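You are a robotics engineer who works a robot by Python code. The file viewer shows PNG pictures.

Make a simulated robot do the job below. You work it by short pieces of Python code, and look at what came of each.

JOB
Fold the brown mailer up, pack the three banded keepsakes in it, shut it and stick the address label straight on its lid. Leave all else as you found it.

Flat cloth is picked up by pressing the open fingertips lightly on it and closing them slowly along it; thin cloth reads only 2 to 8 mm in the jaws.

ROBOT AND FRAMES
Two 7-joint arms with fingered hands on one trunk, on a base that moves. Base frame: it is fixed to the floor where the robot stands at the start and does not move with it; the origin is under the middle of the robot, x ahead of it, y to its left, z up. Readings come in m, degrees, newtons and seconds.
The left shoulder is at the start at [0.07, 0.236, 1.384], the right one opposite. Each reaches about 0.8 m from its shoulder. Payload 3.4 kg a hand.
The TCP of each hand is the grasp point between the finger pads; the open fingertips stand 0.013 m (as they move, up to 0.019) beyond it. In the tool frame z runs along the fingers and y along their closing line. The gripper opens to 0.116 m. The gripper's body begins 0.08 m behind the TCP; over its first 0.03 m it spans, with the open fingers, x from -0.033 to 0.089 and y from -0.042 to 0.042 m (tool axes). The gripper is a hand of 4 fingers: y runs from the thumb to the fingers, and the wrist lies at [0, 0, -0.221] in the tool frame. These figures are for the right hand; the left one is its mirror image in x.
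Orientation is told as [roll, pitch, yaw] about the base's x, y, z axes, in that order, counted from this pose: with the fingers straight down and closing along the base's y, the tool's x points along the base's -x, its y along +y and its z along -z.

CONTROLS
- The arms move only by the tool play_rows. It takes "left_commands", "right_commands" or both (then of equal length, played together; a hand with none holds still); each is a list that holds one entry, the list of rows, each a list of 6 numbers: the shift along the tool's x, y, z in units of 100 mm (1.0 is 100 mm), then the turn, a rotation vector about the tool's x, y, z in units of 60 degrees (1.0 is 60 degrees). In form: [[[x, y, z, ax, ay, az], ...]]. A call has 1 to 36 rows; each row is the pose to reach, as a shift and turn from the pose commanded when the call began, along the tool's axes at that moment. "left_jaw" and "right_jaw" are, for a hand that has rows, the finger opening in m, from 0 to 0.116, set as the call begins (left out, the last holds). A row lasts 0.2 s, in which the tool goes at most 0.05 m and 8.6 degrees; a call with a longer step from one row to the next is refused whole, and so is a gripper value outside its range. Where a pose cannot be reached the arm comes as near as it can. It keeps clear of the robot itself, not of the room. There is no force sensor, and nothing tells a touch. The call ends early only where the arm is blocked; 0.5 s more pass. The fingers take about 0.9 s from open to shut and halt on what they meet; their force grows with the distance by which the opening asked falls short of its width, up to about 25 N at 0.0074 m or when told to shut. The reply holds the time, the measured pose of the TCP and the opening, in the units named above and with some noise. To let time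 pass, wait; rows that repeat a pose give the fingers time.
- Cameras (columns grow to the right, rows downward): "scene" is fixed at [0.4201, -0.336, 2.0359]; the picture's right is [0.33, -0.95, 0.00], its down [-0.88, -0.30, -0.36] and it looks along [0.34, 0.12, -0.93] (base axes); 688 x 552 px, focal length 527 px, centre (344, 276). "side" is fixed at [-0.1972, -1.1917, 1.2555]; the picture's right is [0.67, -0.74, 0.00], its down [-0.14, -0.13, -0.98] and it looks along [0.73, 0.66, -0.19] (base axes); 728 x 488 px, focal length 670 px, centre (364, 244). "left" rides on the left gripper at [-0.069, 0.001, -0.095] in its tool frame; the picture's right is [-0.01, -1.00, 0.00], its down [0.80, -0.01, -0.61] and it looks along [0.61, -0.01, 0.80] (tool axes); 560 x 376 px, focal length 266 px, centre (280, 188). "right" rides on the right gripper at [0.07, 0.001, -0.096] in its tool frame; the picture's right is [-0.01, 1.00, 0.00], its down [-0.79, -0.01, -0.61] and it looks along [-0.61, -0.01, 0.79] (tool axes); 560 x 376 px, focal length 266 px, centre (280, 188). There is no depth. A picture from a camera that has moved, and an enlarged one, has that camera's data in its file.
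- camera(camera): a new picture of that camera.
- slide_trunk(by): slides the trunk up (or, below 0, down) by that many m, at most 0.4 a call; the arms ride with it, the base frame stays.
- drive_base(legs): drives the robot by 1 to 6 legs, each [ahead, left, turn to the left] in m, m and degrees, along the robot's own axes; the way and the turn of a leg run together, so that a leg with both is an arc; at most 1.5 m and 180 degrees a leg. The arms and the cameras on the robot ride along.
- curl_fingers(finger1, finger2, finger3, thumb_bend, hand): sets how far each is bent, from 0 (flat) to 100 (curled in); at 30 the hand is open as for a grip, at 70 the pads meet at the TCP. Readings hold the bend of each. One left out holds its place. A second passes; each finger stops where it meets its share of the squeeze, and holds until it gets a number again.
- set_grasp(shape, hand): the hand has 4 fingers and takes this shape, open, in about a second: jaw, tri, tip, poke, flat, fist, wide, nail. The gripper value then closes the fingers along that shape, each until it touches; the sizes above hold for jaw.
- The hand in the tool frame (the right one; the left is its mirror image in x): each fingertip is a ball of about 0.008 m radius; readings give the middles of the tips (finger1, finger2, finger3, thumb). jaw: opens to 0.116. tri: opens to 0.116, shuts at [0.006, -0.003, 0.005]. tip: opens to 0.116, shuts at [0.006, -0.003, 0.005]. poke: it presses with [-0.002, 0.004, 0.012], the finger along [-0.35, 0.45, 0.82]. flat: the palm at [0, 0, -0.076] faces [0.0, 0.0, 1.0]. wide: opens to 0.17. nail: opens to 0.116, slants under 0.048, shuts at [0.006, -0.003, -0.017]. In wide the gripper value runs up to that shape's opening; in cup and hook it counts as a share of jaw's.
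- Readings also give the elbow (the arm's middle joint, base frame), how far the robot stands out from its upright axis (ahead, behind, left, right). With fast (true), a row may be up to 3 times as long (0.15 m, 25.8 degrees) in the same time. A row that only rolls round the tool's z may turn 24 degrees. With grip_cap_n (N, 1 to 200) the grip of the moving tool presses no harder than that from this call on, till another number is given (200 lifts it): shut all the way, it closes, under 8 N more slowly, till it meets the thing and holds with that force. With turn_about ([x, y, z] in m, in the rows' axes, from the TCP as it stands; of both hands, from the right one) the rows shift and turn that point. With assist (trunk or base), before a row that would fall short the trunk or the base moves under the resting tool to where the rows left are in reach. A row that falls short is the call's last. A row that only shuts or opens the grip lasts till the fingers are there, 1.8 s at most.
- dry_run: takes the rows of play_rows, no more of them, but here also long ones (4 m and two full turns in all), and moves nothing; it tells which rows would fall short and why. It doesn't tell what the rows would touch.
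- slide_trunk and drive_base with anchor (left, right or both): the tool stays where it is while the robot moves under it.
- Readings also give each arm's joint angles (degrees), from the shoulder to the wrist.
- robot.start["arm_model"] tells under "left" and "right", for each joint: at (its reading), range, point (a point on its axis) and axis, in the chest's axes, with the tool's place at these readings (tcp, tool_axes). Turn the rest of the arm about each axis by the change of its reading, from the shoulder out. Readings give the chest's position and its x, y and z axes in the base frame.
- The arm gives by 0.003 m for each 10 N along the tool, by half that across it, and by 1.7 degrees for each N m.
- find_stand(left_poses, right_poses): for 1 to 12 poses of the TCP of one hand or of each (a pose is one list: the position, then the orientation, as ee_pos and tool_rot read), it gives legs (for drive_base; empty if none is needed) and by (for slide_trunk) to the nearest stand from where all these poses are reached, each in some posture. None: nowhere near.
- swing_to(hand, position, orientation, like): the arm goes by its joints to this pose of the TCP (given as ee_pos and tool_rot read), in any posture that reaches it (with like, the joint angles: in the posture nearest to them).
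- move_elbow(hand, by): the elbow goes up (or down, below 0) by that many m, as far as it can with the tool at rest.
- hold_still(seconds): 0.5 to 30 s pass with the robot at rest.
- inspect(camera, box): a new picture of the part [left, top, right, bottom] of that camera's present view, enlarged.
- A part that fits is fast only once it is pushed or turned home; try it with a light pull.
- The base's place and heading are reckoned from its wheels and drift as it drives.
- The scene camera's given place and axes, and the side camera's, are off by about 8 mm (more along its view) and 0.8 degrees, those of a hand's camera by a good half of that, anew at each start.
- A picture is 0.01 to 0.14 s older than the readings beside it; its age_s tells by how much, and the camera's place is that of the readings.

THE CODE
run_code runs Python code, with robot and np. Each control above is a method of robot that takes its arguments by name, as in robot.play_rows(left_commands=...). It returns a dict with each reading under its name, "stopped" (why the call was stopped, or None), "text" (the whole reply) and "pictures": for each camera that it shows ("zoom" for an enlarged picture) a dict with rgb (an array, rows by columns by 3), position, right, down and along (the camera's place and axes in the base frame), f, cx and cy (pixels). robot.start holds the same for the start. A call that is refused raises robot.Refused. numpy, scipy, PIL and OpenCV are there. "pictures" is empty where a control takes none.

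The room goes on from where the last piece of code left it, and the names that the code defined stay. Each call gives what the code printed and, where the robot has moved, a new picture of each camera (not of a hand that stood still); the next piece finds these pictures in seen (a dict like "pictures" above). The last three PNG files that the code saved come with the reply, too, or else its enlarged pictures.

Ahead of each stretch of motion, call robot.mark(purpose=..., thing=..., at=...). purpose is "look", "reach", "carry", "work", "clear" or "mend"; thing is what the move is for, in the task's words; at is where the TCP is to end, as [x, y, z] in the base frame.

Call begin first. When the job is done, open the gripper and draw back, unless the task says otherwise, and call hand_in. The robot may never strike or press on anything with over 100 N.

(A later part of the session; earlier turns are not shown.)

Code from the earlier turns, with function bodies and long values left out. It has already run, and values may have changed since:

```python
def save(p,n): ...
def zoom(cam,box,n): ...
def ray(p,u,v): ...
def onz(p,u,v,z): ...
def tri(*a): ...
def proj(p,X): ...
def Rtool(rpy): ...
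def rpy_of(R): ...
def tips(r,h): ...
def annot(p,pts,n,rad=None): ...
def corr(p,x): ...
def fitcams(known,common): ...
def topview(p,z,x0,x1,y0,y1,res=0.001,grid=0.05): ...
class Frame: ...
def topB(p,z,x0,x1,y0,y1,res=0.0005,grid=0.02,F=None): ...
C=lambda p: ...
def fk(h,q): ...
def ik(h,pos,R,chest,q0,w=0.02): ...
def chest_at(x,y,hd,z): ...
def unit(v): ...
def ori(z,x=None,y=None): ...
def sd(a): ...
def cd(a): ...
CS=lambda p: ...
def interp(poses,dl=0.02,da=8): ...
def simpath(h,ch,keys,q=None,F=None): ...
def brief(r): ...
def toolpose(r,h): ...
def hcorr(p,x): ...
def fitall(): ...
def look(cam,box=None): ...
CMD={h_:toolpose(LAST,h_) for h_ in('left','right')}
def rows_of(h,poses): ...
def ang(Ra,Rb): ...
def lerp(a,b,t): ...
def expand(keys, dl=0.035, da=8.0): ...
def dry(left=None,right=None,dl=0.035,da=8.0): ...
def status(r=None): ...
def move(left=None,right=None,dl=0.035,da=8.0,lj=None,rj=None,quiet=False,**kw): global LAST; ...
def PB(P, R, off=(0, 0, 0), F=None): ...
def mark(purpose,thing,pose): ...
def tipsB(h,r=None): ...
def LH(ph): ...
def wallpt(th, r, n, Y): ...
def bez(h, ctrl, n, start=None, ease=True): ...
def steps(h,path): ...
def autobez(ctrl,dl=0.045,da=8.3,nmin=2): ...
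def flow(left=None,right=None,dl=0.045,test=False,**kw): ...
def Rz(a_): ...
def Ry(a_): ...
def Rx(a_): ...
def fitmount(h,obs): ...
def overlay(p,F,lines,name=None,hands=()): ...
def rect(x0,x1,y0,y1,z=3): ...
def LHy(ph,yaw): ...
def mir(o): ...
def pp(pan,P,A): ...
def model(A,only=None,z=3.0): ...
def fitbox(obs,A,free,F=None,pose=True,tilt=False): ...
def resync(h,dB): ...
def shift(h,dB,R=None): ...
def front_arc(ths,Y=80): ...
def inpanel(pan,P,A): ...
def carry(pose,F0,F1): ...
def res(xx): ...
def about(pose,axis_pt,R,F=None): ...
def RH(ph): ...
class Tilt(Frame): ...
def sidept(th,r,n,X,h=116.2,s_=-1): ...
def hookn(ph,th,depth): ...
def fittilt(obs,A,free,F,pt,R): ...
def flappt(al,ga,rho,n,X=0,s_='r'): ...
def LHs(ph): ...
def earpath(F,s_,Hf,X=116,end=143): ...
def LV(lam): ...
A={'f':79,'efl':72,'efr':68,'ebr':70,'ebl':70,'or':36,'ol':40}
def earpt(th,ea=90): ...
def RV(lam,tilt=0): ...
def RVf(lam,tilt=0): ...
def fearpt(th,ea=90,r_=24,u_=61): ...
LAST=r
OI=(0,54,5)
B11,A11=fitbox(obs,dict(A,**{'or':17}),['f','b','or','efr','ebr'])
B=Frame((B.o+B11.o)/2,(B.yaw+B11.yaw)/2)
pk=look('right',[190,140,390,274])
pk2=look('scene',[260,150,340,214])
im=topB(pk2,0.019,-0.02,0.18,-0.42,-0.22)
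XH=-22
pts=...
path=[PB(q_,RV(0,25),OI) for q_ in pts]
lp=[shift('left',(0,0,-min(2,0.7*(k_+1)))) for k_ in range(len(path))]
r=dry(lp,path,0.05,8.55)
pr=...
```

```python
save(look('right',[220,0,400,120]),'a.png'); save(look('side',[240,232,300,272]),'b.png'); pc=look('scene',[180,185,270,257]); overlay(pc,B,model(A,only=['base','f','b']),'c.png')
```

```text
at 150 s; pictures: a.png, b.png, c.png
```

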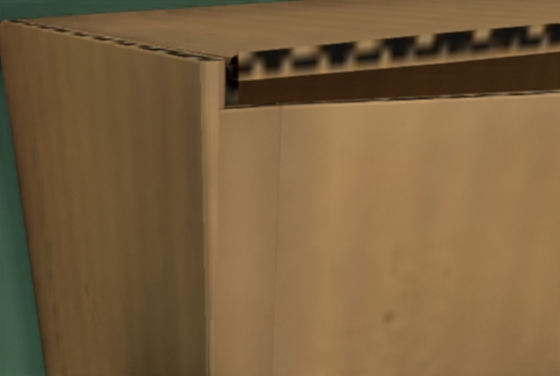

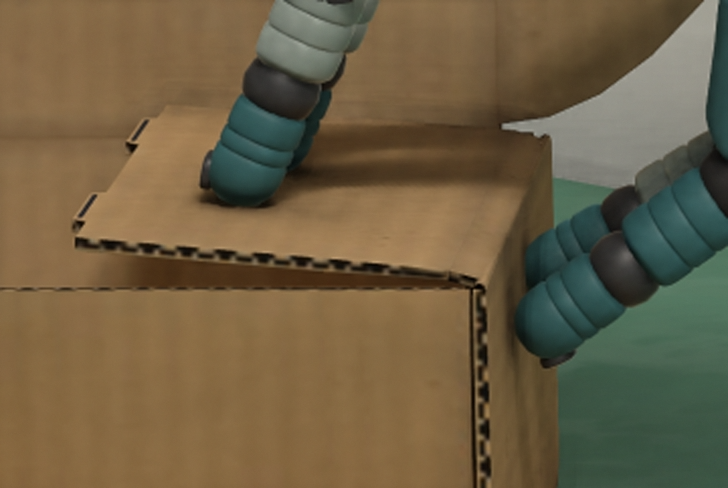

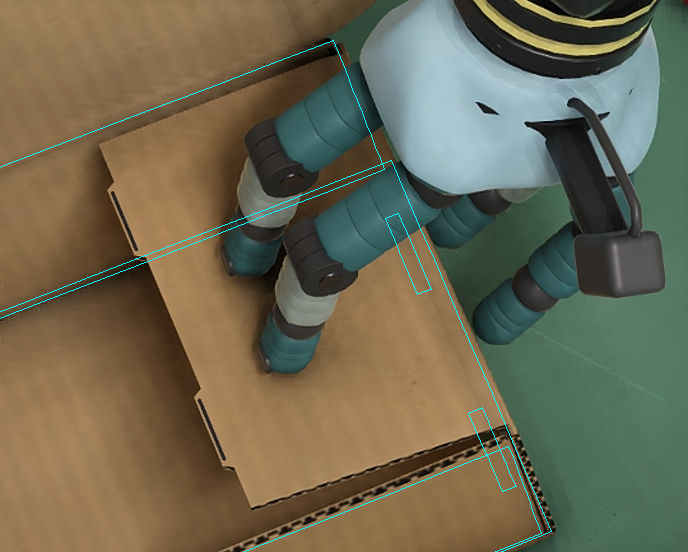

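```python
path=[]
for z_,t_ in [(82,23),(70,20),(58,15),(48,10),(41,5)]:
    yo=-127.8; path.append(PB((-8,yo+66.3*cd(t_),z_),RV(0,t_),OI))
r=dry(None,path,0.05,8.55)
if 'every row' in r['text']:
    mark('work','right inner wall of the brown mailer',path[-1])
    move(None,path,0.05,8.55)
    print(LAST['right_bend'],tipsB('right'),tipsB('left'))
    save(look('side',[230,225,310,279]),'a.png'); pc=look('scene',[180,185,270,257]); overlay(pc,B,model(A,only=['base','f','b']),'b.png'); save(look('left'),'c.png')
```

```text
5 rows: every row is in reach
right fingertips at the last pose, as now bent (base frame): [[0.842, 0.123, 0.859], [0.87, 0.148, 0.859], [0.916, 0.1, 0.853], [0.891, 0.072, 0.851]]
t 151.6 stopped None
left B [-6.1 98.9 46.5] err(B) [ 0.  -1.4  4.6] aerr [-0.3 -0.3 -0.2] open 0.0 q [64, 18, -94, 87, -133, 71, -16] elb [0.4195, 0.3145, 1.1536]
right B [  -7.9 -114.5   42.9] err(B) [0.1 1.4 1.6] aerr [ 0.3 -0.  -0.4] open 0.059 q [47, 40, -64, 86, -118, 81, 131] elb [0.8568, -0.2181, 1.1287]
[36.0, 36.0, 67.0, 67.0] [[ -26.8  -56.1   43.3]
 [  10.9  -57.6   44.8]
 [  11.4 -127.3   36.4]
 [ -28.3 -130.1   33.9]] [[ 13.2 106.6  48.6]
 [-25.   98.6  44.1]
 [-22.9  81.6  35.1]
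 [ 12.7  91.7  50.2]]
at 152 s; pictures: scene, right, side, a.png, b.png, c.png
```

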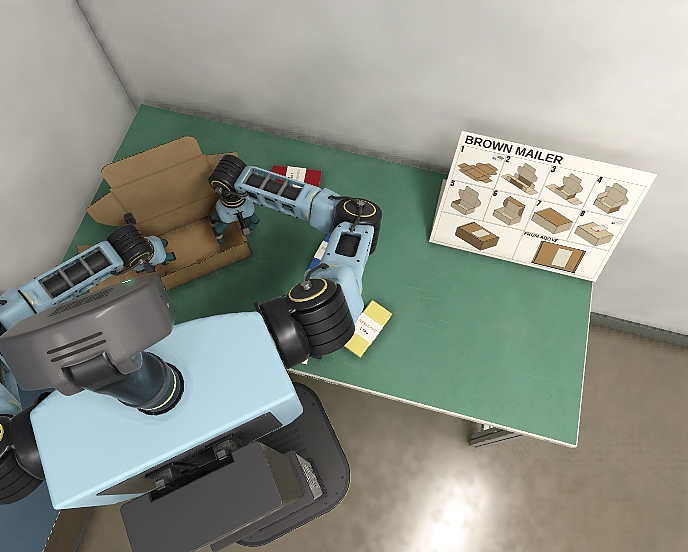

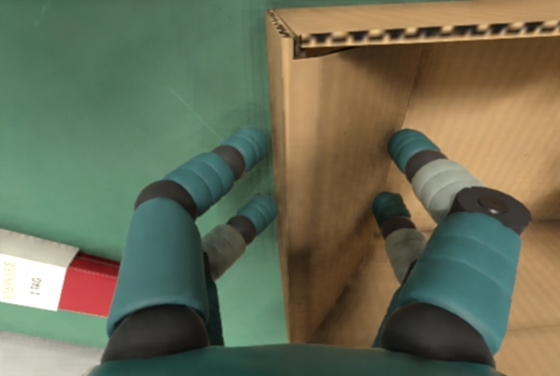

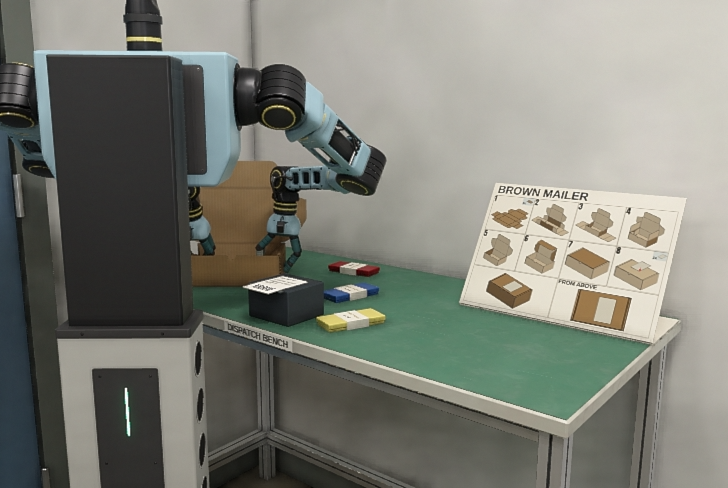

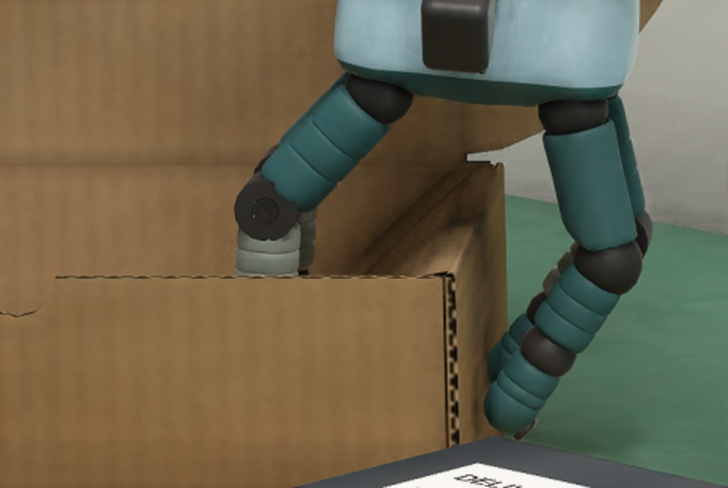

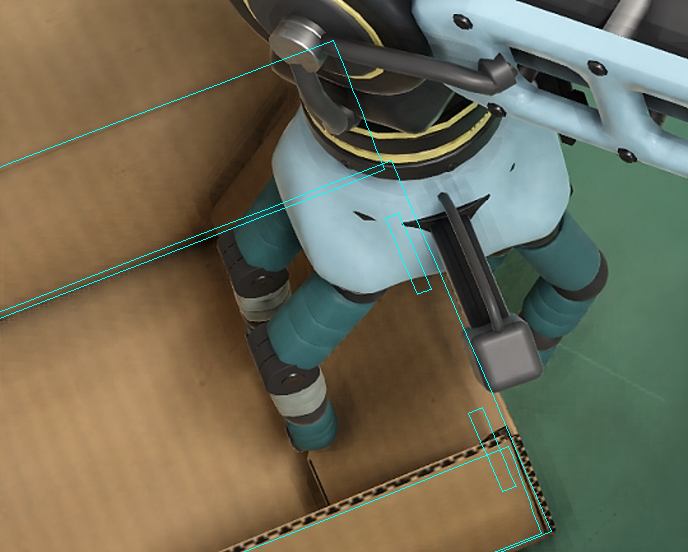

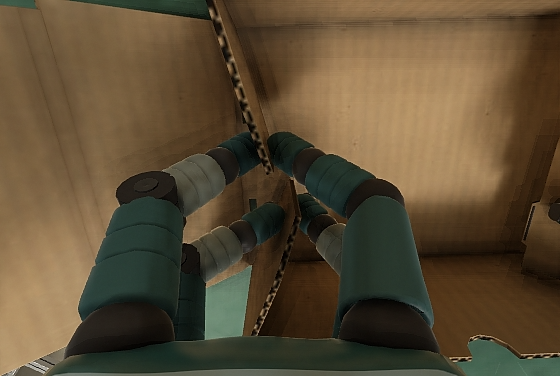

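```python
mark('work','right inner wall of the brown mailer',CMD['right'])
r=robot.curl_fingers(finger1=80,finger2=80,finger3=70,thumb_bend=70,hand='right'); LAST=r
print(r['text'][:1500])
print(LAST['right_bend'],tipsB('right'),tipsB('left'))
save(look('side',[230,225,310,279]),'a.png'); pc=look('scene',[180,185,270,257]); overlay(pc,B,model(A,only=['base','f','b']),'b.png'); save(look('right',[220,0,460,161]),'c.png')
```

```text
t: 154.4
left_ee_pos: [0.7467, 0.2529, 0.8643]
left_tool_rot: [-0.3, -18.2, 42.2]
left_opening: 0.0
left_shape: fingers
left_bend: [70.0, 76.0, 63.0, 73.0]
left_fingertips: [[-0.0188, 0.0083, 0.004], [0.0187, -0.0008, -0.0036], [0.019, -0.0177, 0.0058], [-0.0192, -0.0066, 0.0025]]
left_joint angles: [64.1, 18.5, -94.2, 86.8, -132.5, 70.8, -15.6]
left_elbow: [0.4195, 0.3145, 1.1536]
right_ee_pos: [0.8923, 0.095, 0.8593]
right_tool_rot: [5.0, 0.0, 43.4]
right_opening: 0.0216
right_shape: fingers
right_bend: [58.0, 44.0, 68.0, 69.0]
right_fingertips: [[0.0193, 0.026, 0.0052], [-0.0197, 0.0458, 0.0058], [-0.0197, -0.0099, 0.0055], [0.0184, -0.0113, 0.0048]]
right_joint angles: [46.7, 39.5, -63.8, 86.0, -118.0, 80.5, 131.4]
right_elbow: [0.8583, -0.2174, 1.1287]
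trunk travel left (down, up): [-0.781, 0.159]
robot x, y, heading: [0.4095, -0.1131, 44.9]
stands out: [0.551, 0.263, 0.358, 0.466]
chest position: [0.412, -0.111, 1.2741]
chest axes: [[0.7088, 0.7054, -0.0019], [-0.7054, 0.7088, 0.0003], [0.0015, 0.0011, 1.0]]
[58.0, 44.0, 68.0, 69.0] [[ -29.6  -89.    38.4]
 [   9.6  -69.5   39.5]
 [   9.2 -125.    35. ]
 [ -28.9 -126.1   35.5]] [[ 13.2 107.   48.3]
 [-25.   99.   43.9]
 [-22.9  82.   34.9]
 [ 12.7  92.1  50. ]]
at 154 s; pictures: scene, right, side, a.png, b.png, c.png
```

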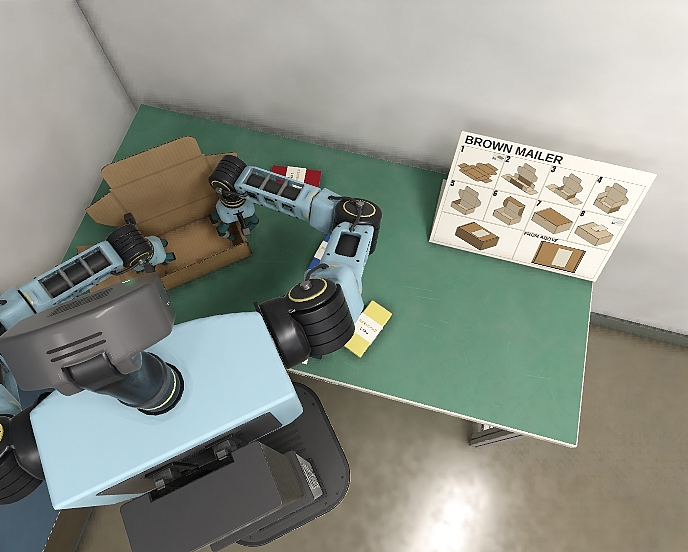

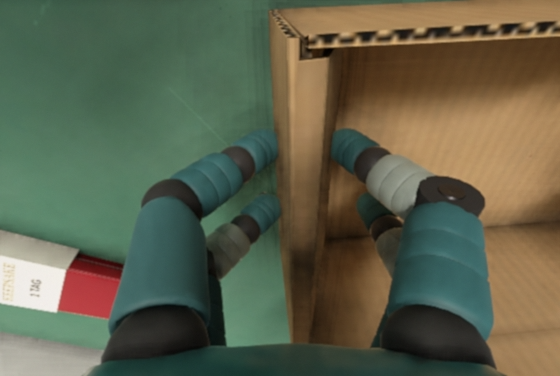

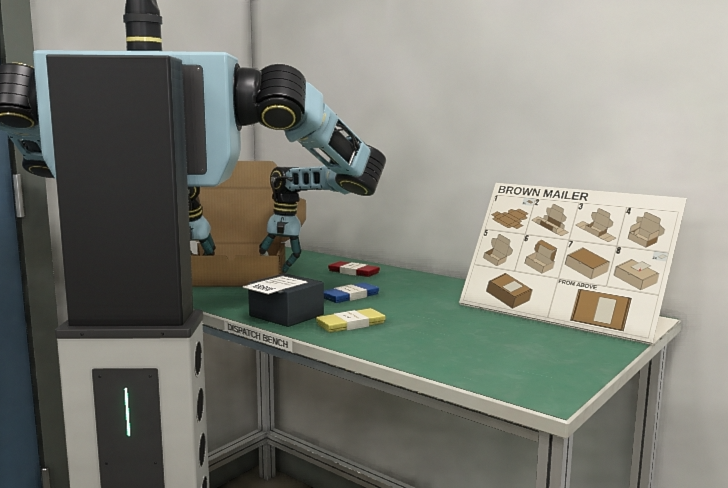

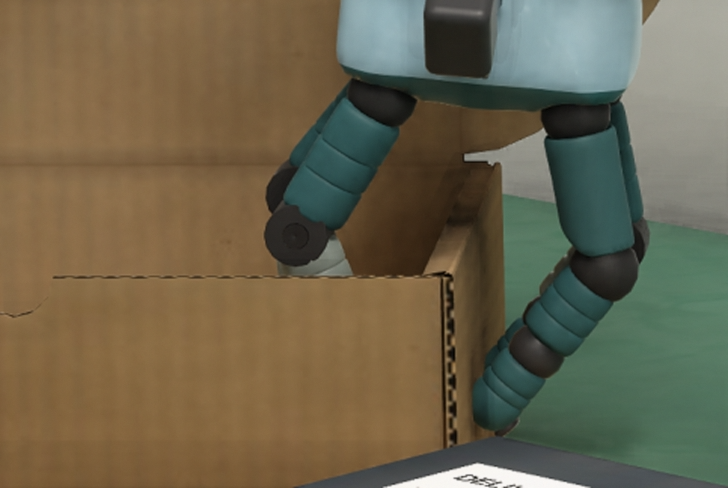

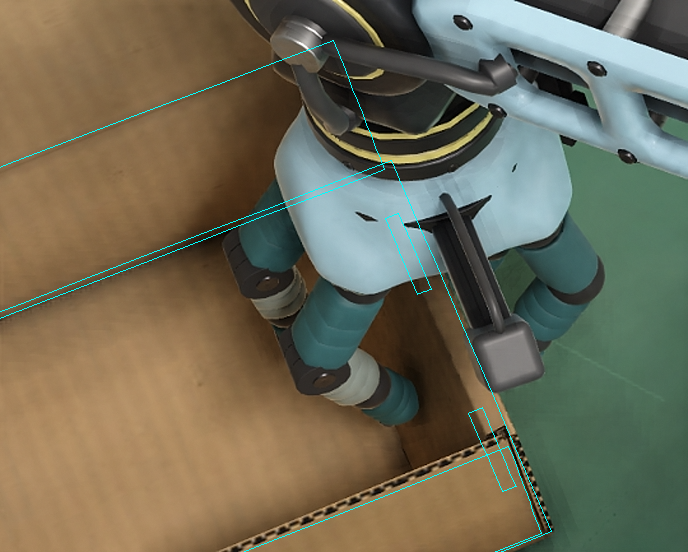

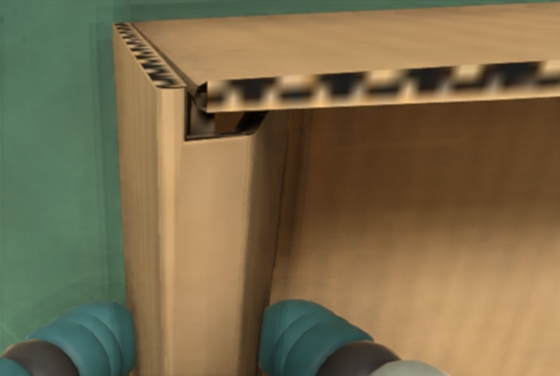

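```python
path=[PB((-6,-116.5,z_),RV(0,t_)) for z_,t_ in [(33,3),(26,1),(21,0)]]
mark('work','right inner wall of the brown mailer',path[-1])
move(None,path,0.05,8.55)
print(LAST['right_bend'],tipsB('right'))
r=move(None,[CMD['right']],0.05,8.55,rj=0.0)
print([l for l in r['text'].split('\n') if 'click' in l.lower() or ':' not in l])
print(LAST['right_bend'],tipsB('right'),tipsB('left'))
save(look('side',[230,225,310,279]),'a.png'); pc=look('scene',[180,185,270,257]); overlay(pc,B,model(A,only=['base','f','b']),'b.png'); save(look('right',[220,0,460,161]),'c.png')
```

```text
t 155.7 stopped None
left B [-7.7 98.5 44.5] err(B) [-1.6 -1.8  2.6] aerr [-0.4 -0.4 -0.2] open 0.0 q [64, 18, -94, 86, -132, 71, -16] elb [0.4217, 0.3159, 1.1545]
right B [  -6.7 -115.6   27.9] err(B) [-0.7  0.9  6.9] aerr [ 0.4  0.4 -0.3] open 0.025 q [48, 36, -66, 82, -122, 82, 132] elb [0.8505, -0.2031, 1.1227]
[54.0, 44.0, 69.0, 69.0] [[ -25.6  -83.9   23.1]
 [  13.2  -69.9   22.3]
 [  12.  -124.7   23.1]
 [ -25.7 -124.7   24.9]]
t 156.5 stopped None
left B [-7.5 98.4 44.5] err(B) [-1.4 -1.9  2.6] aerr [-0.3 -0.3 -0.2] open 0.0 q [64, 18, -94, 87, -132, 71, -16] elb [0.4207, 0.314, 1.1575]
right B [  -7.6 -116.5   22.1] err(B) [-1.6 -0.   1.1] aerr [ 0.   0.1 -0.1] open 0.0226 q [47, 36, -67, 82, -123, 81, 133] elb [0.8547, -0.2012, 1.1224]
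[]
[51.0, 47.0, 69.0, 68.0] [[ -26.7  -80.2   16.8]
 [  11.5  -75.9   16.8]
 [  11.6 -126.3   17. ]
 [ -27.4 -127.    16.4]] [[ 11.8 106.1  46.6]
 [-26.4  98.2  42.1]
 [-24.3  81.2  33.1]
 [ 11.3  91.3  48.2]]
at 157 s; pictures: scene, right, side, a.png, b.png, c.png
```

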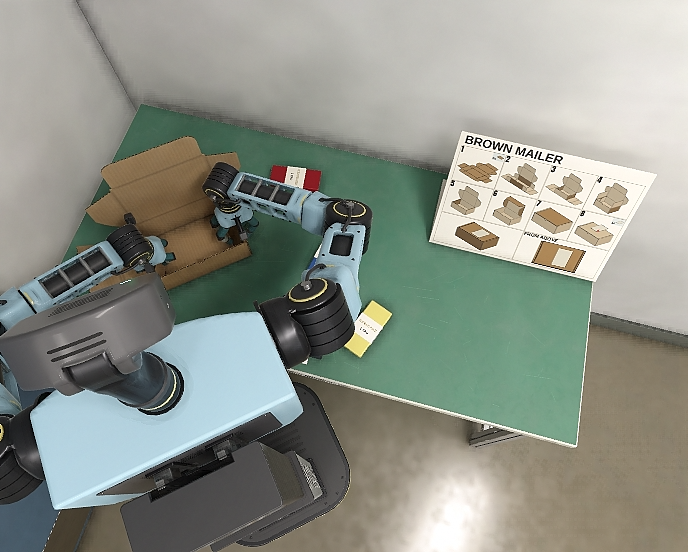

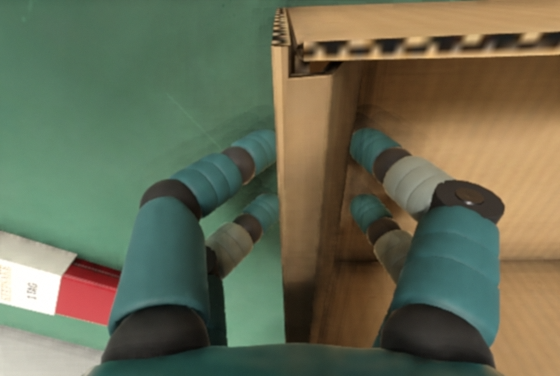

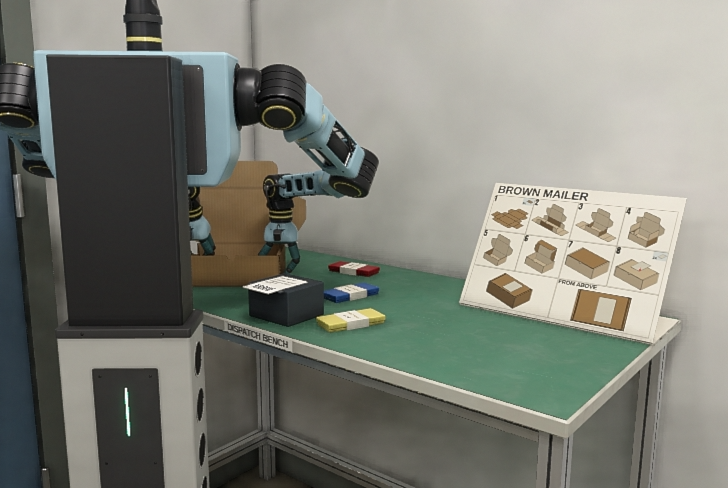

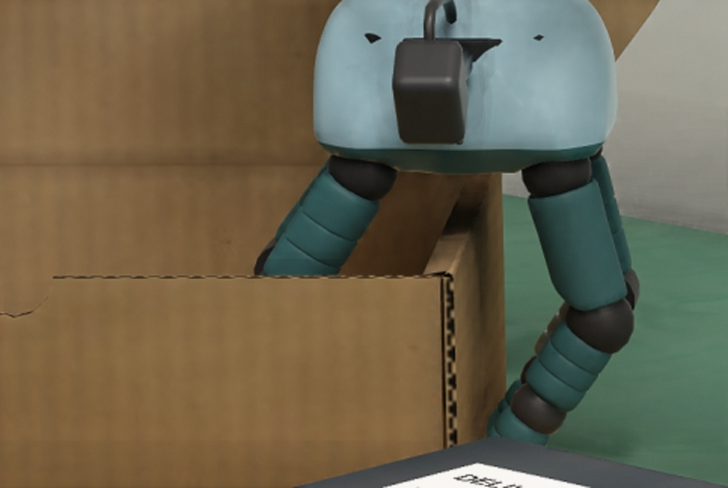

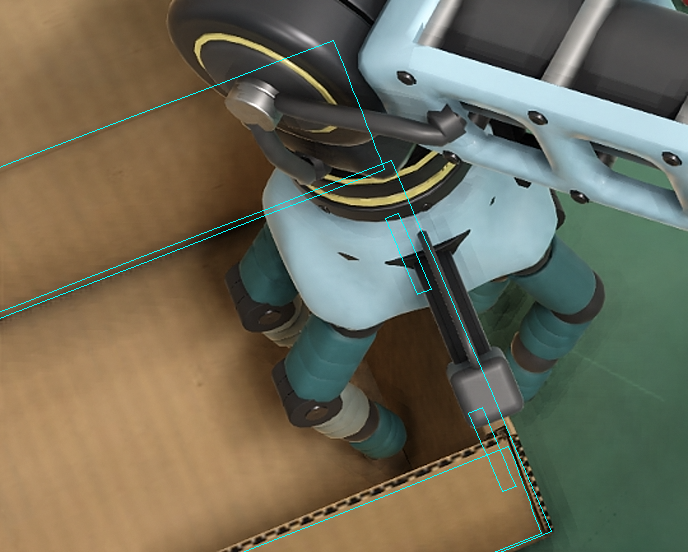

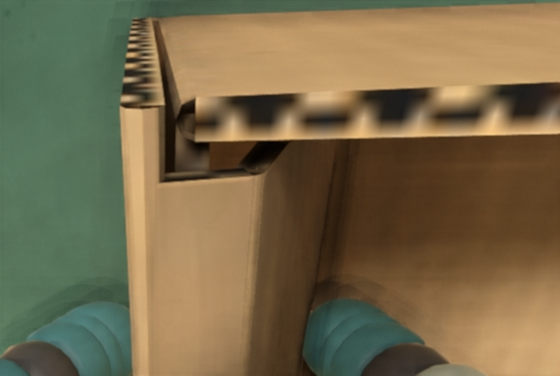

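```python
print(LAST['text'][:1800])
save(look('left',[460,120,560,300]),'a.png'); save(look('scene',[215,225,255,257]),'b.png'); save(look('right',[280,80,420,300]),'c.png')
```

```text
t: 156.5
left_ee_pos: [0.7463, 0.2513, 0.8625]
left_tool_rot: [-0.3, -18.3, 42.2]
left_opening: 0.0
left_shape: fingers
left_bend: [70.0, 76.0, 63.0, 73.0]
left_fingertips: [[-0.0188, 0.0083, 0.004], [0.0187, -0.0008, -0.0036], [0.019, -0.0177, 0.0058], [-0.0192, -0.0066, 0.0025]]
left_joint angles: [64.1, 18.5, -94.1, 86.8, -132.5, 70.8, -15.6]
left_elbow: [0.4207, 0.314, 1.1575]
right_ee_pos: [0.8951, 0.0962, 0.8401]
right_tool_rot: [0.0, 0.1, 43.7]
right_opening: 0.0226
right_shape: jaw
right_bend: [51.0, 47.0, 69.0, 68.0]
right_fingertips: [[0.0192, 0.0363, 0.0053], [-0.019, 0.0407, 0.0053], [-0.0192, -0.0097, 0.0051], [0.0198, -0.0105, 0.0057]]
right_joint angles: [47.4, 35.9, -66.8, 82.2, -122.6, 81.4, 132.9]
right_elbow: [0.8547, -0.2012, 1.1224]
right joints allow a turn about the tool's z of: [40.0, -310.0]
trunk travel left (down, up): [-0.781, 0.159]
robot x, y, heading: [0.4095, -0.1132, 44.9]
stands out: [0.551, 0.263, 0.358, 0.451]
chest position: [0.4107, -0.1115, 1.2748]
chest axes: [[0.7088, 0.7054, -0.0018], [-0.7054, 0.7088, 0.0004], [0.0016, 0.001, 1.0]]
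at 157 s; pictures: a.png, b.png, c.png
```

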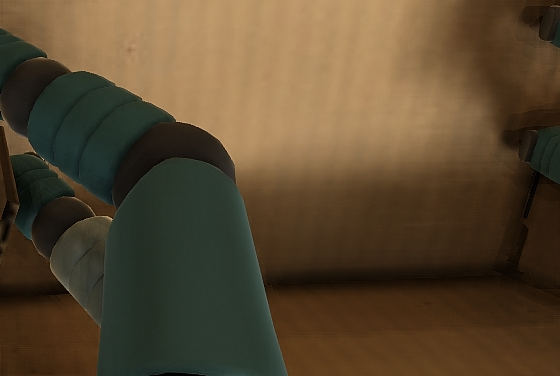

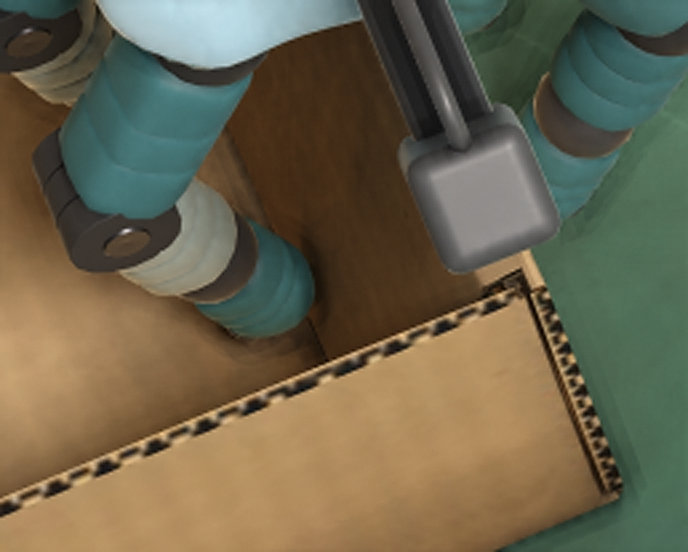

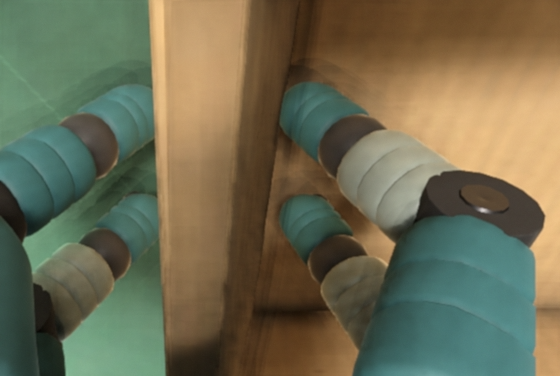

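```python
mark('work','right inner wall of the brown mailer',CMD['right'])
r=robot.curl_fingers(finger1=80,finger2=80,hand='right'); LAST=r
print([l for l in r['text'].split('\n') if 'click' in l.lower() or ':' not in l])
print(LAST['right_bend'],tipsB('right'),tipsB('left')); status()
save(look('scene',[215,225,255,257]),'b.png'); save(look('right',[220,0,460,300]),'c.png')
```

```text
[]
[54.0, 54.0, 68.0, 68.0] [[ -25.3  -83.4   15.3]
 [  13.2  -83.6   16.1]
 [  12.3 -126.    15.6]
 [ -25.5 -125.8   17. ]] [[ 11.8 106.4  46.6]
 [-26.4  98.5  42.1]
 [-24.3  81.4  33.1]
 [ 11.3  91.5  48.2]]
t 157.5 stopped None
left B [-7.5 98.7 44.5] err(B) [-1.4 -1.6  2.6] aerr [-0.3 -0.3 -0.2] open 0.0 q [64, 18, -94, 87, -133, 71, -16] elb [0.4207, 0.314, 1.1575]
right B [  -6.7 -115.2   21.4] err(B) [-0.7  1.3  0.4] aerr [ 0.1  0.1 -0. ] open 0.0276 q [47, 36, -67, 82, -123, 81, 133] elb [0.8518, -0.2005, 1.1217]
at 158 s; pictures: scene, right, side, b.png, c.png
```

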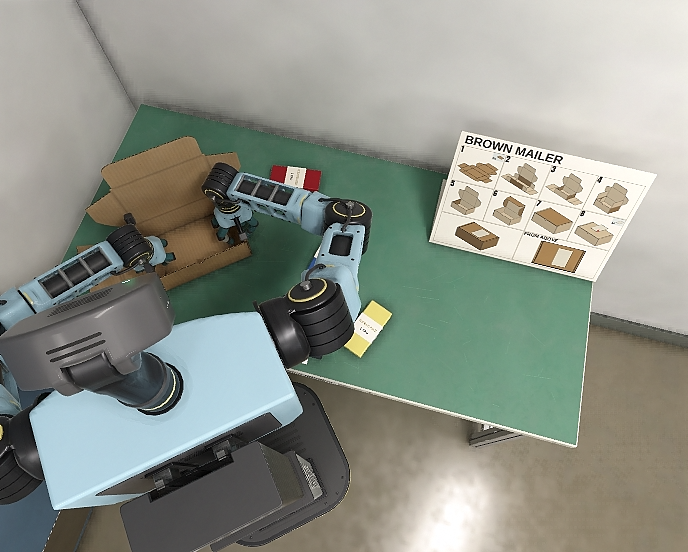

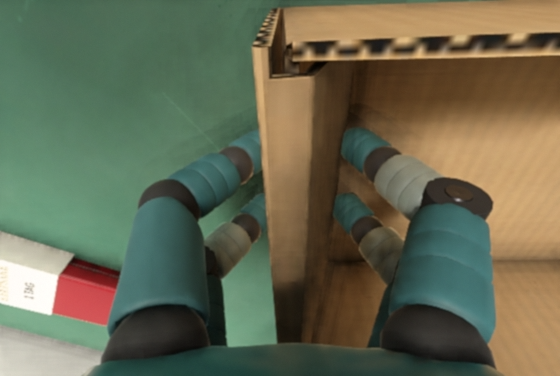

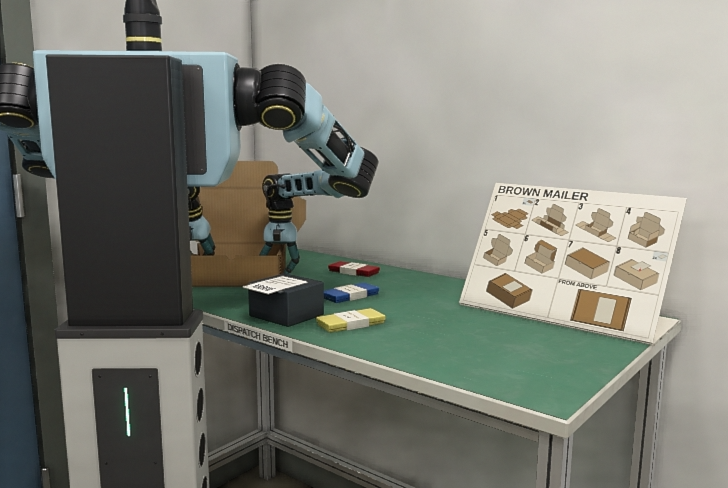

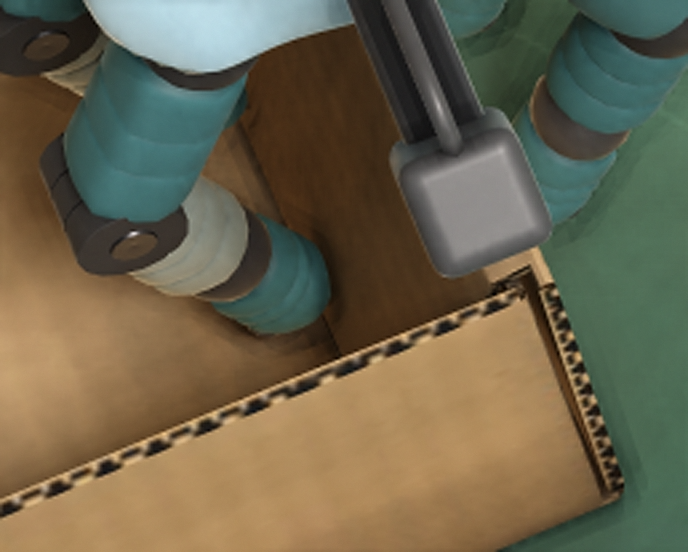

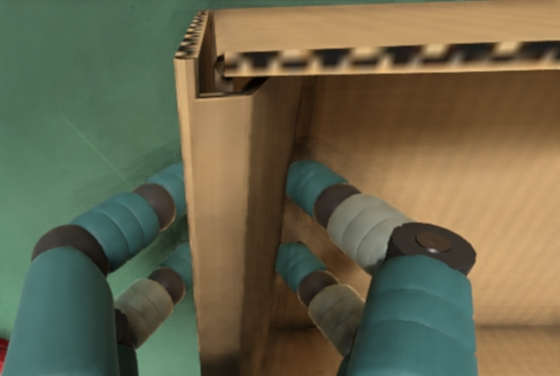

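```python
def clicks(r): return [l for l in r['text'].split('\n') if 'click' in l.lower() or ':' not in l]
mark('work','right inner wall of the brown mailer',CMD['right'])
r=robot.curl_fingers(finger1=100,finger2=100,hand='right'); LAST=r
print(clicks(r),LAST['right_bend'],tipsB('right'),r['right_opening'])
save(look('scene',[215,225,255,257]),'a.png')
if max(LAST['right_bend'][:2])<60:
    c0=CMD['right']
    path=[about(c0,(0,-112,16),Rx(t_)) for t_ in (3,6,9)]
    lp=[shift('left',(0,0,z_)) for z_ in (1.5,3,4)]
    r=move(lp,path,0.05,8.55)
    print(clicks(r),LAST['right_bend'],tipsB('right'),tipsB('left'),r['right_opening'])
save(look('scene',[215,225,255,257]),'b.png'); save(look('right',[220,0,460,300]),'c.png')
```

```text
[] [54.0, 54.0, 67.0, 68.0] [[ -25.5  -84.    15.6]
 [  11.7  -83.2   16.7]
 [  11.8 -124.8   16.7]
 [ -26.4 -126.1   17.3]] 0.027
t 159.6 stopped None
left B [ -5.6 100.1  46. ] err(B) [ 0.6 -0.1  0.1] aerr [-0.2 -0.2 -0.2] open 0.0 q [64, 19, -94, 87, -132, 71, -16] elb [0.423, 0.3173, 1.1554]
right B [  -6.5 -116.8   19.6] err(B) [-0.5  0.4 -0.6] aerr [-0.2  0.  -0. ] open 0.0251 q [44, 40, -63, 83, -116, 76, 127] elb [0.8551, -0.2209, 1.1219]
[] [55.0, 54.0, 68.0, 68.0] [[ -25.5  -87.2   17.4]
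 [  12.9  -85.8   18.2]
 [  12.1 -126.5   13.5]
 [ -25.5 -127.1   13.5]] [[ 13.8 107.9  48. ]
 [-23.5  99.6  42.2]
 [-22.2  83.6  34.7]
 [ 13.2  93.   49.6]] 0.0251
at 160 s; pictures: scene, right, side, a.png, b.png, c.png
```

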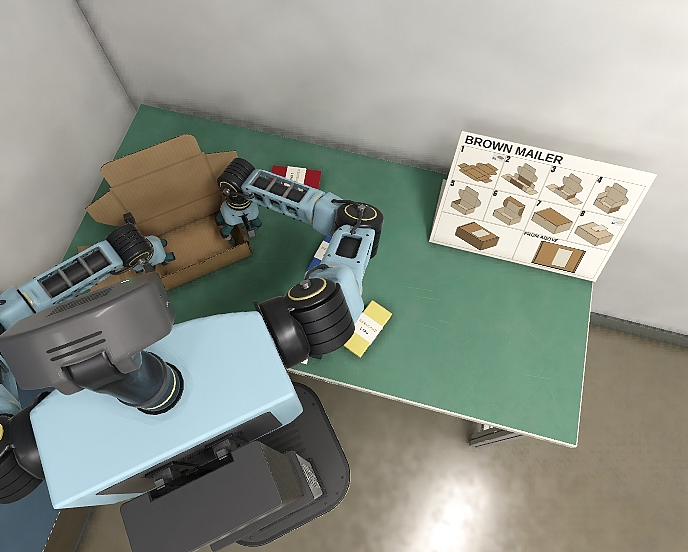

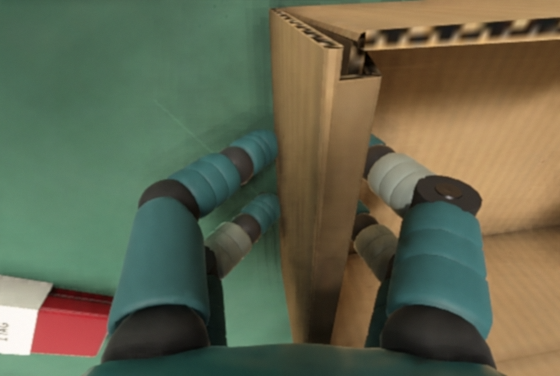

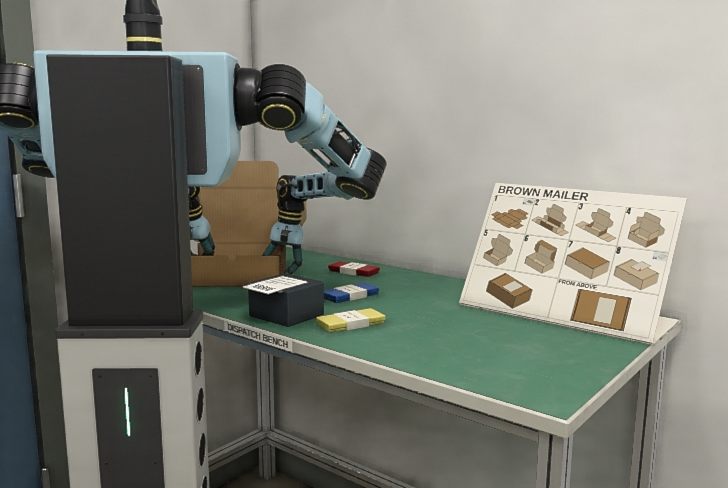

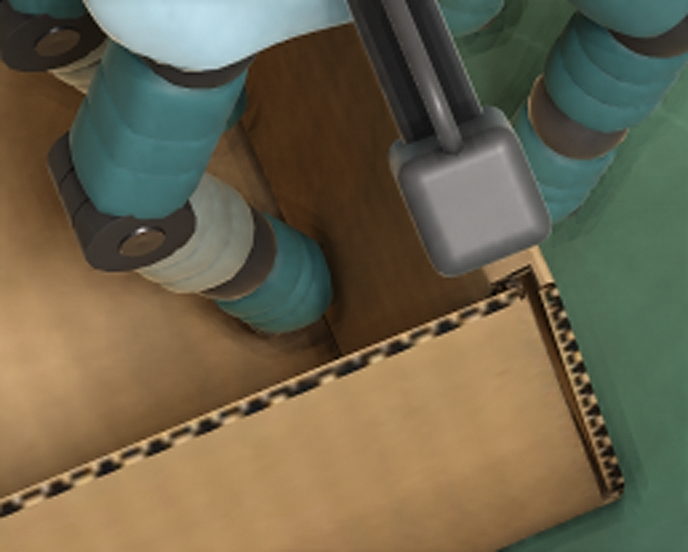

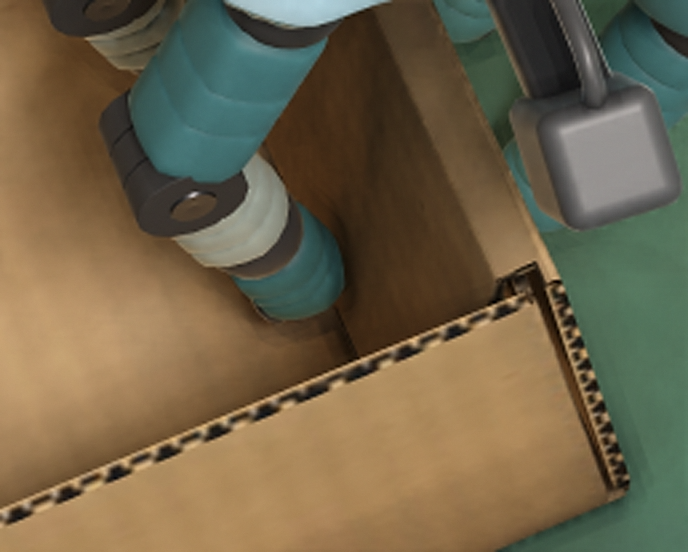

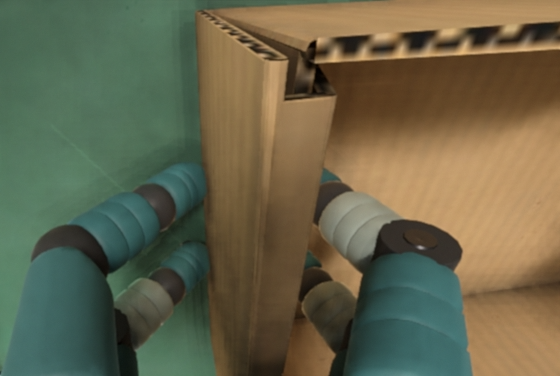

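```python
print((B.l(CMD['left'][0])*1000).round(1))
lp=[shift('left',(0,-1.5,0)),PB((-9,94,41),LV(14)),PB((-11,90,32),LV(8)),PB((-12,88,24),LV(2)),PB((-12,88,17),LV(0)),PB((-12,88,10),LV(0)),PB((-12,88,4),LV(0))]
r=dry(lp,None,0.05,8.55)
if 'every row' in r['text']:
    mark('work','floor of the brown mailer, to anchor it',lp[-1])
    r=move(lp,None,0.05,8.55,lj=0.022)
    print(clicks(r),LAST['left_bend'],tipsB('left'),LAST['right_bend'],tipsB('right'))
    save(look('scene',[215,225,255,257]),'a.png'); pc=look('scene',[120,180,280,308]); overlay(pc,B,model(dict(A,f=86,b=86),only=['base','f','b']),'b.png'); save(look('left'),'c.png')
```

```text
[ -6.2 100.3  45.9]
7 rows: every row is in reach
left fingertips at the last pose, as now bent (base frame): [[0.758, 0.259, 0.819], [0.737, 0.226, 0.825], [0.748, 0.215, 0.817], [0.769, 0.248, 0.82]]
t 161.7 stopped None
left B [-11.5  86.9  17.8] err(B) [ 0.5 -1.1 13.8] aerr [-0.  -0.1 -0.1] open 0.0252 q [62, 6, -89, 61, -113, 75, -34] elb [0.4626, 0.2792, 1.1466]
right B [  -8.8 -116.1   21.1] err(B) [-2.8  1.1  0.9] aerr [-0.2 -0.3 -0.1] open 0.0241 q [44, 39, -63, 82, -116, 75, 127] elb [0.8573, -0.2206, 1.1215]
[] [62.0, 62.0, 64.0, 62.0] [[  7.2 106.6  13.7]
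 [-30.4 106.9  14. ]
 [-30.9  68.   14.3]
 [  7.9  69.1  14.1]] [56.0, 56.0, 68.0, 68.0] [[ -27.4  -87.4   18.4]
 [  10.7  -87.    19.1]
 [  10.4 -126.3   13.8]
 [ -27.7 -126.4   14.9]]
at 162 s; pictures: scene, left, side, a.png, b.png, c.png
```

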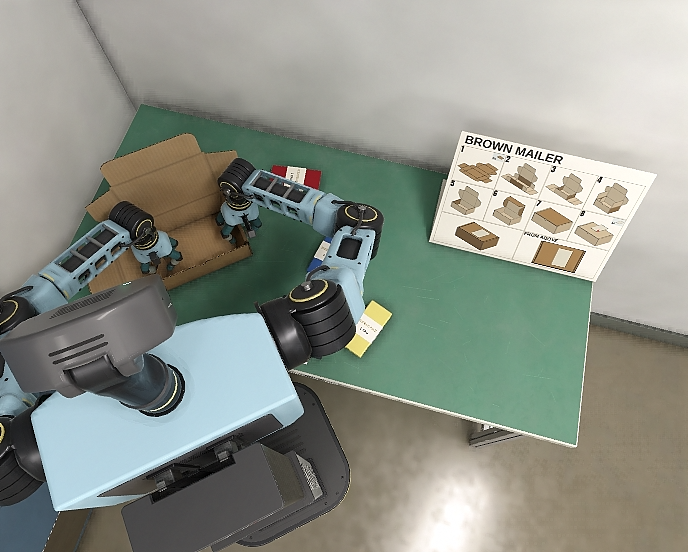

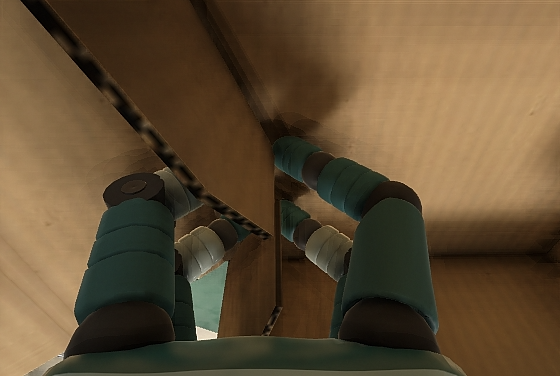

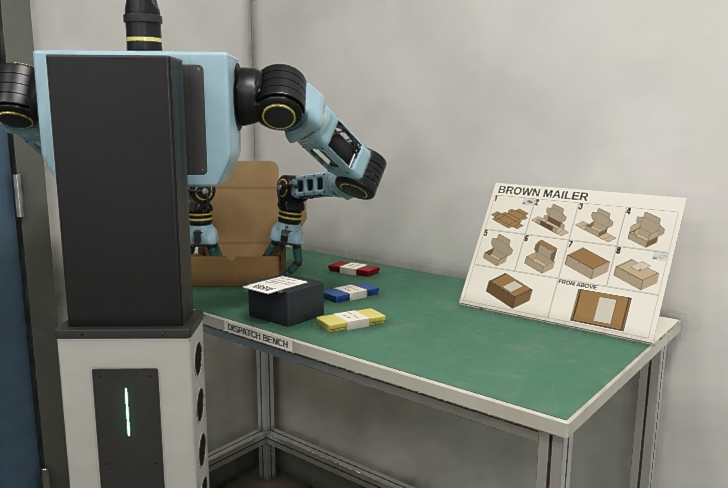

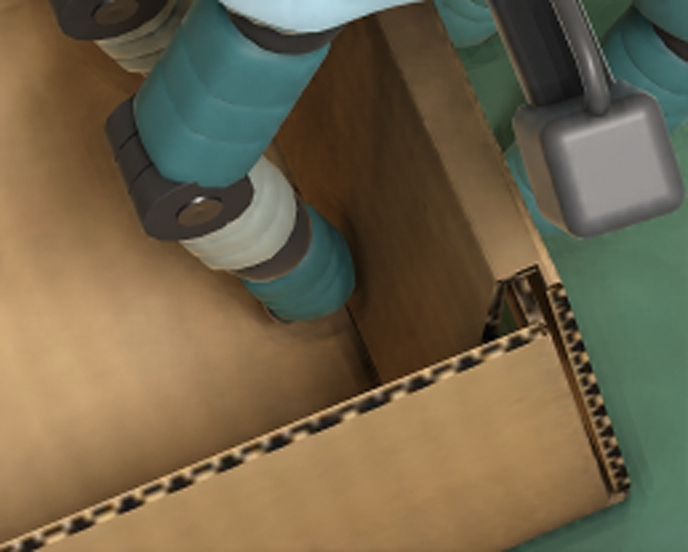

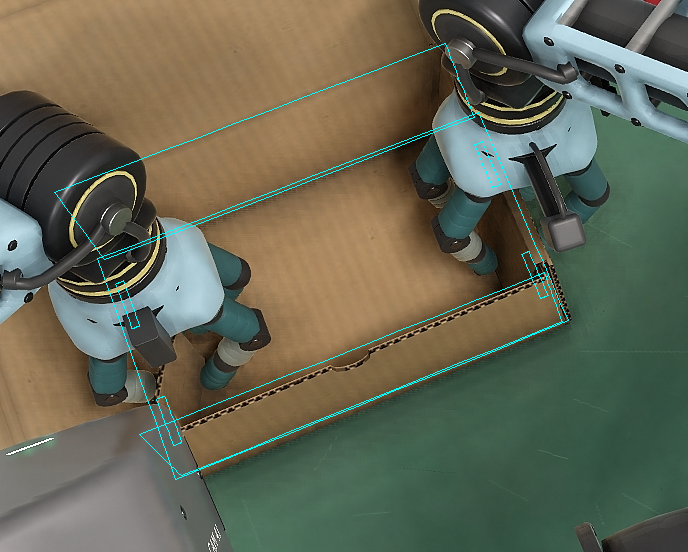

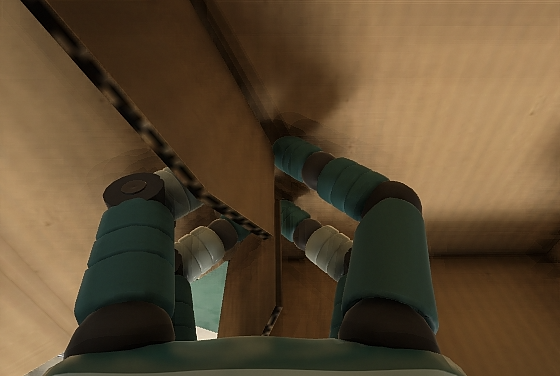

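```python
mark('work','right inner wall of the brown mailer',PB((-7,-128,25),RV(0,2)))
r=robot.curl_fingers(finger3=90,thumb_bend=90,hand='right'); LAST=r
print(clicks(r),LAST['right_bend'],tipsB('right'))
path=[PB((-7,y_,z_),RV(0,t_)) for y_,z_,t_ in [(-111,22,5),(-105,23,1),(-102,24,-2)]]
r=move(None,path,0.05,8.55,quiet=True)
print(clicks(r),LAST['right_bend'],tipsB('right'),tipsB('left'))
path=[PB((-7,y_,z_),RV(0,t_)) for y_,z_,t_ in [(-108,24,-1.3),(-114,24.3,-0.5),(-119,24.6,0.3),(-124,25,1),(-128,25,2)]]
r=move(None,path,0.05,8.55)
print(clicks(r),LAST['right_bend'],tipsB('right'),tipsB('left'))
save(look('scene',[215,225,255,257]),'a.png'); pc=look('scene',[120,180,280,308]); overlay(pc,B,model(dict(A,f=86,b=86),only=['base','f','b']),'b.png'); save(look('right',[220,0,460,300]),'c.png')
```

```text
[] [55.0, 55.0, 70.0, 69.0] [[ -26.9  -90.    17.3]
 [  10.9  -89.3   17.5]
 [  11.7 -126.7   15.3]
 [ -26.5 -126.7   14.8]]
[] [57.0, 57.0, 67.0, 68.0] [[ -29.5  -82.    15.8]
 [   7.3  -82.1   14.4]
 [   7.9 -119.3   16.5]
 [ -29.7 -119.9   17.5]] [[  9.  100.5  14.9]
 [-28.6 102.7  14.8]
 [-29.7  74.3  14.5]
 [  9.1  75.1  14.9]]
t 166.2 stopped None
left B [-9.5 86.7 16.6] err(B) [ 2.5 -1.3 12.6] aerr [-0.6 -0.3 -0. ] open 0.0199 q [62, 7, -89, 61, -113, 74, -34] elb [0.4635, 0.2779, 1.1451]
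right B [  -9.  -125.7   22.6] err(B) [-2.   2.3 -2.4] aerr [-0.   0.1  0.2] open 0.0128 q [47, 38, -66, 83, -120, 80, 130] elb [0.853, -0.2108, 1.1264]
[] [54.0, 54.0, 77.0, 79.0] [[ -27.6  -95.3   16.9]
 [  10.1  -95.7   15.8]
 [  10.1 -121.9   23.8]
 [ -27.9 -122.4   24.7]] [[  9.1 100.9  14.8]
 [-28.2 102.6  14.7]
 [-29.6  74.7  14.5]
 [  9.2  75.5  15. ]]
at 167 s; pictures: scene, right, side, a.png, b.png, c.png
```

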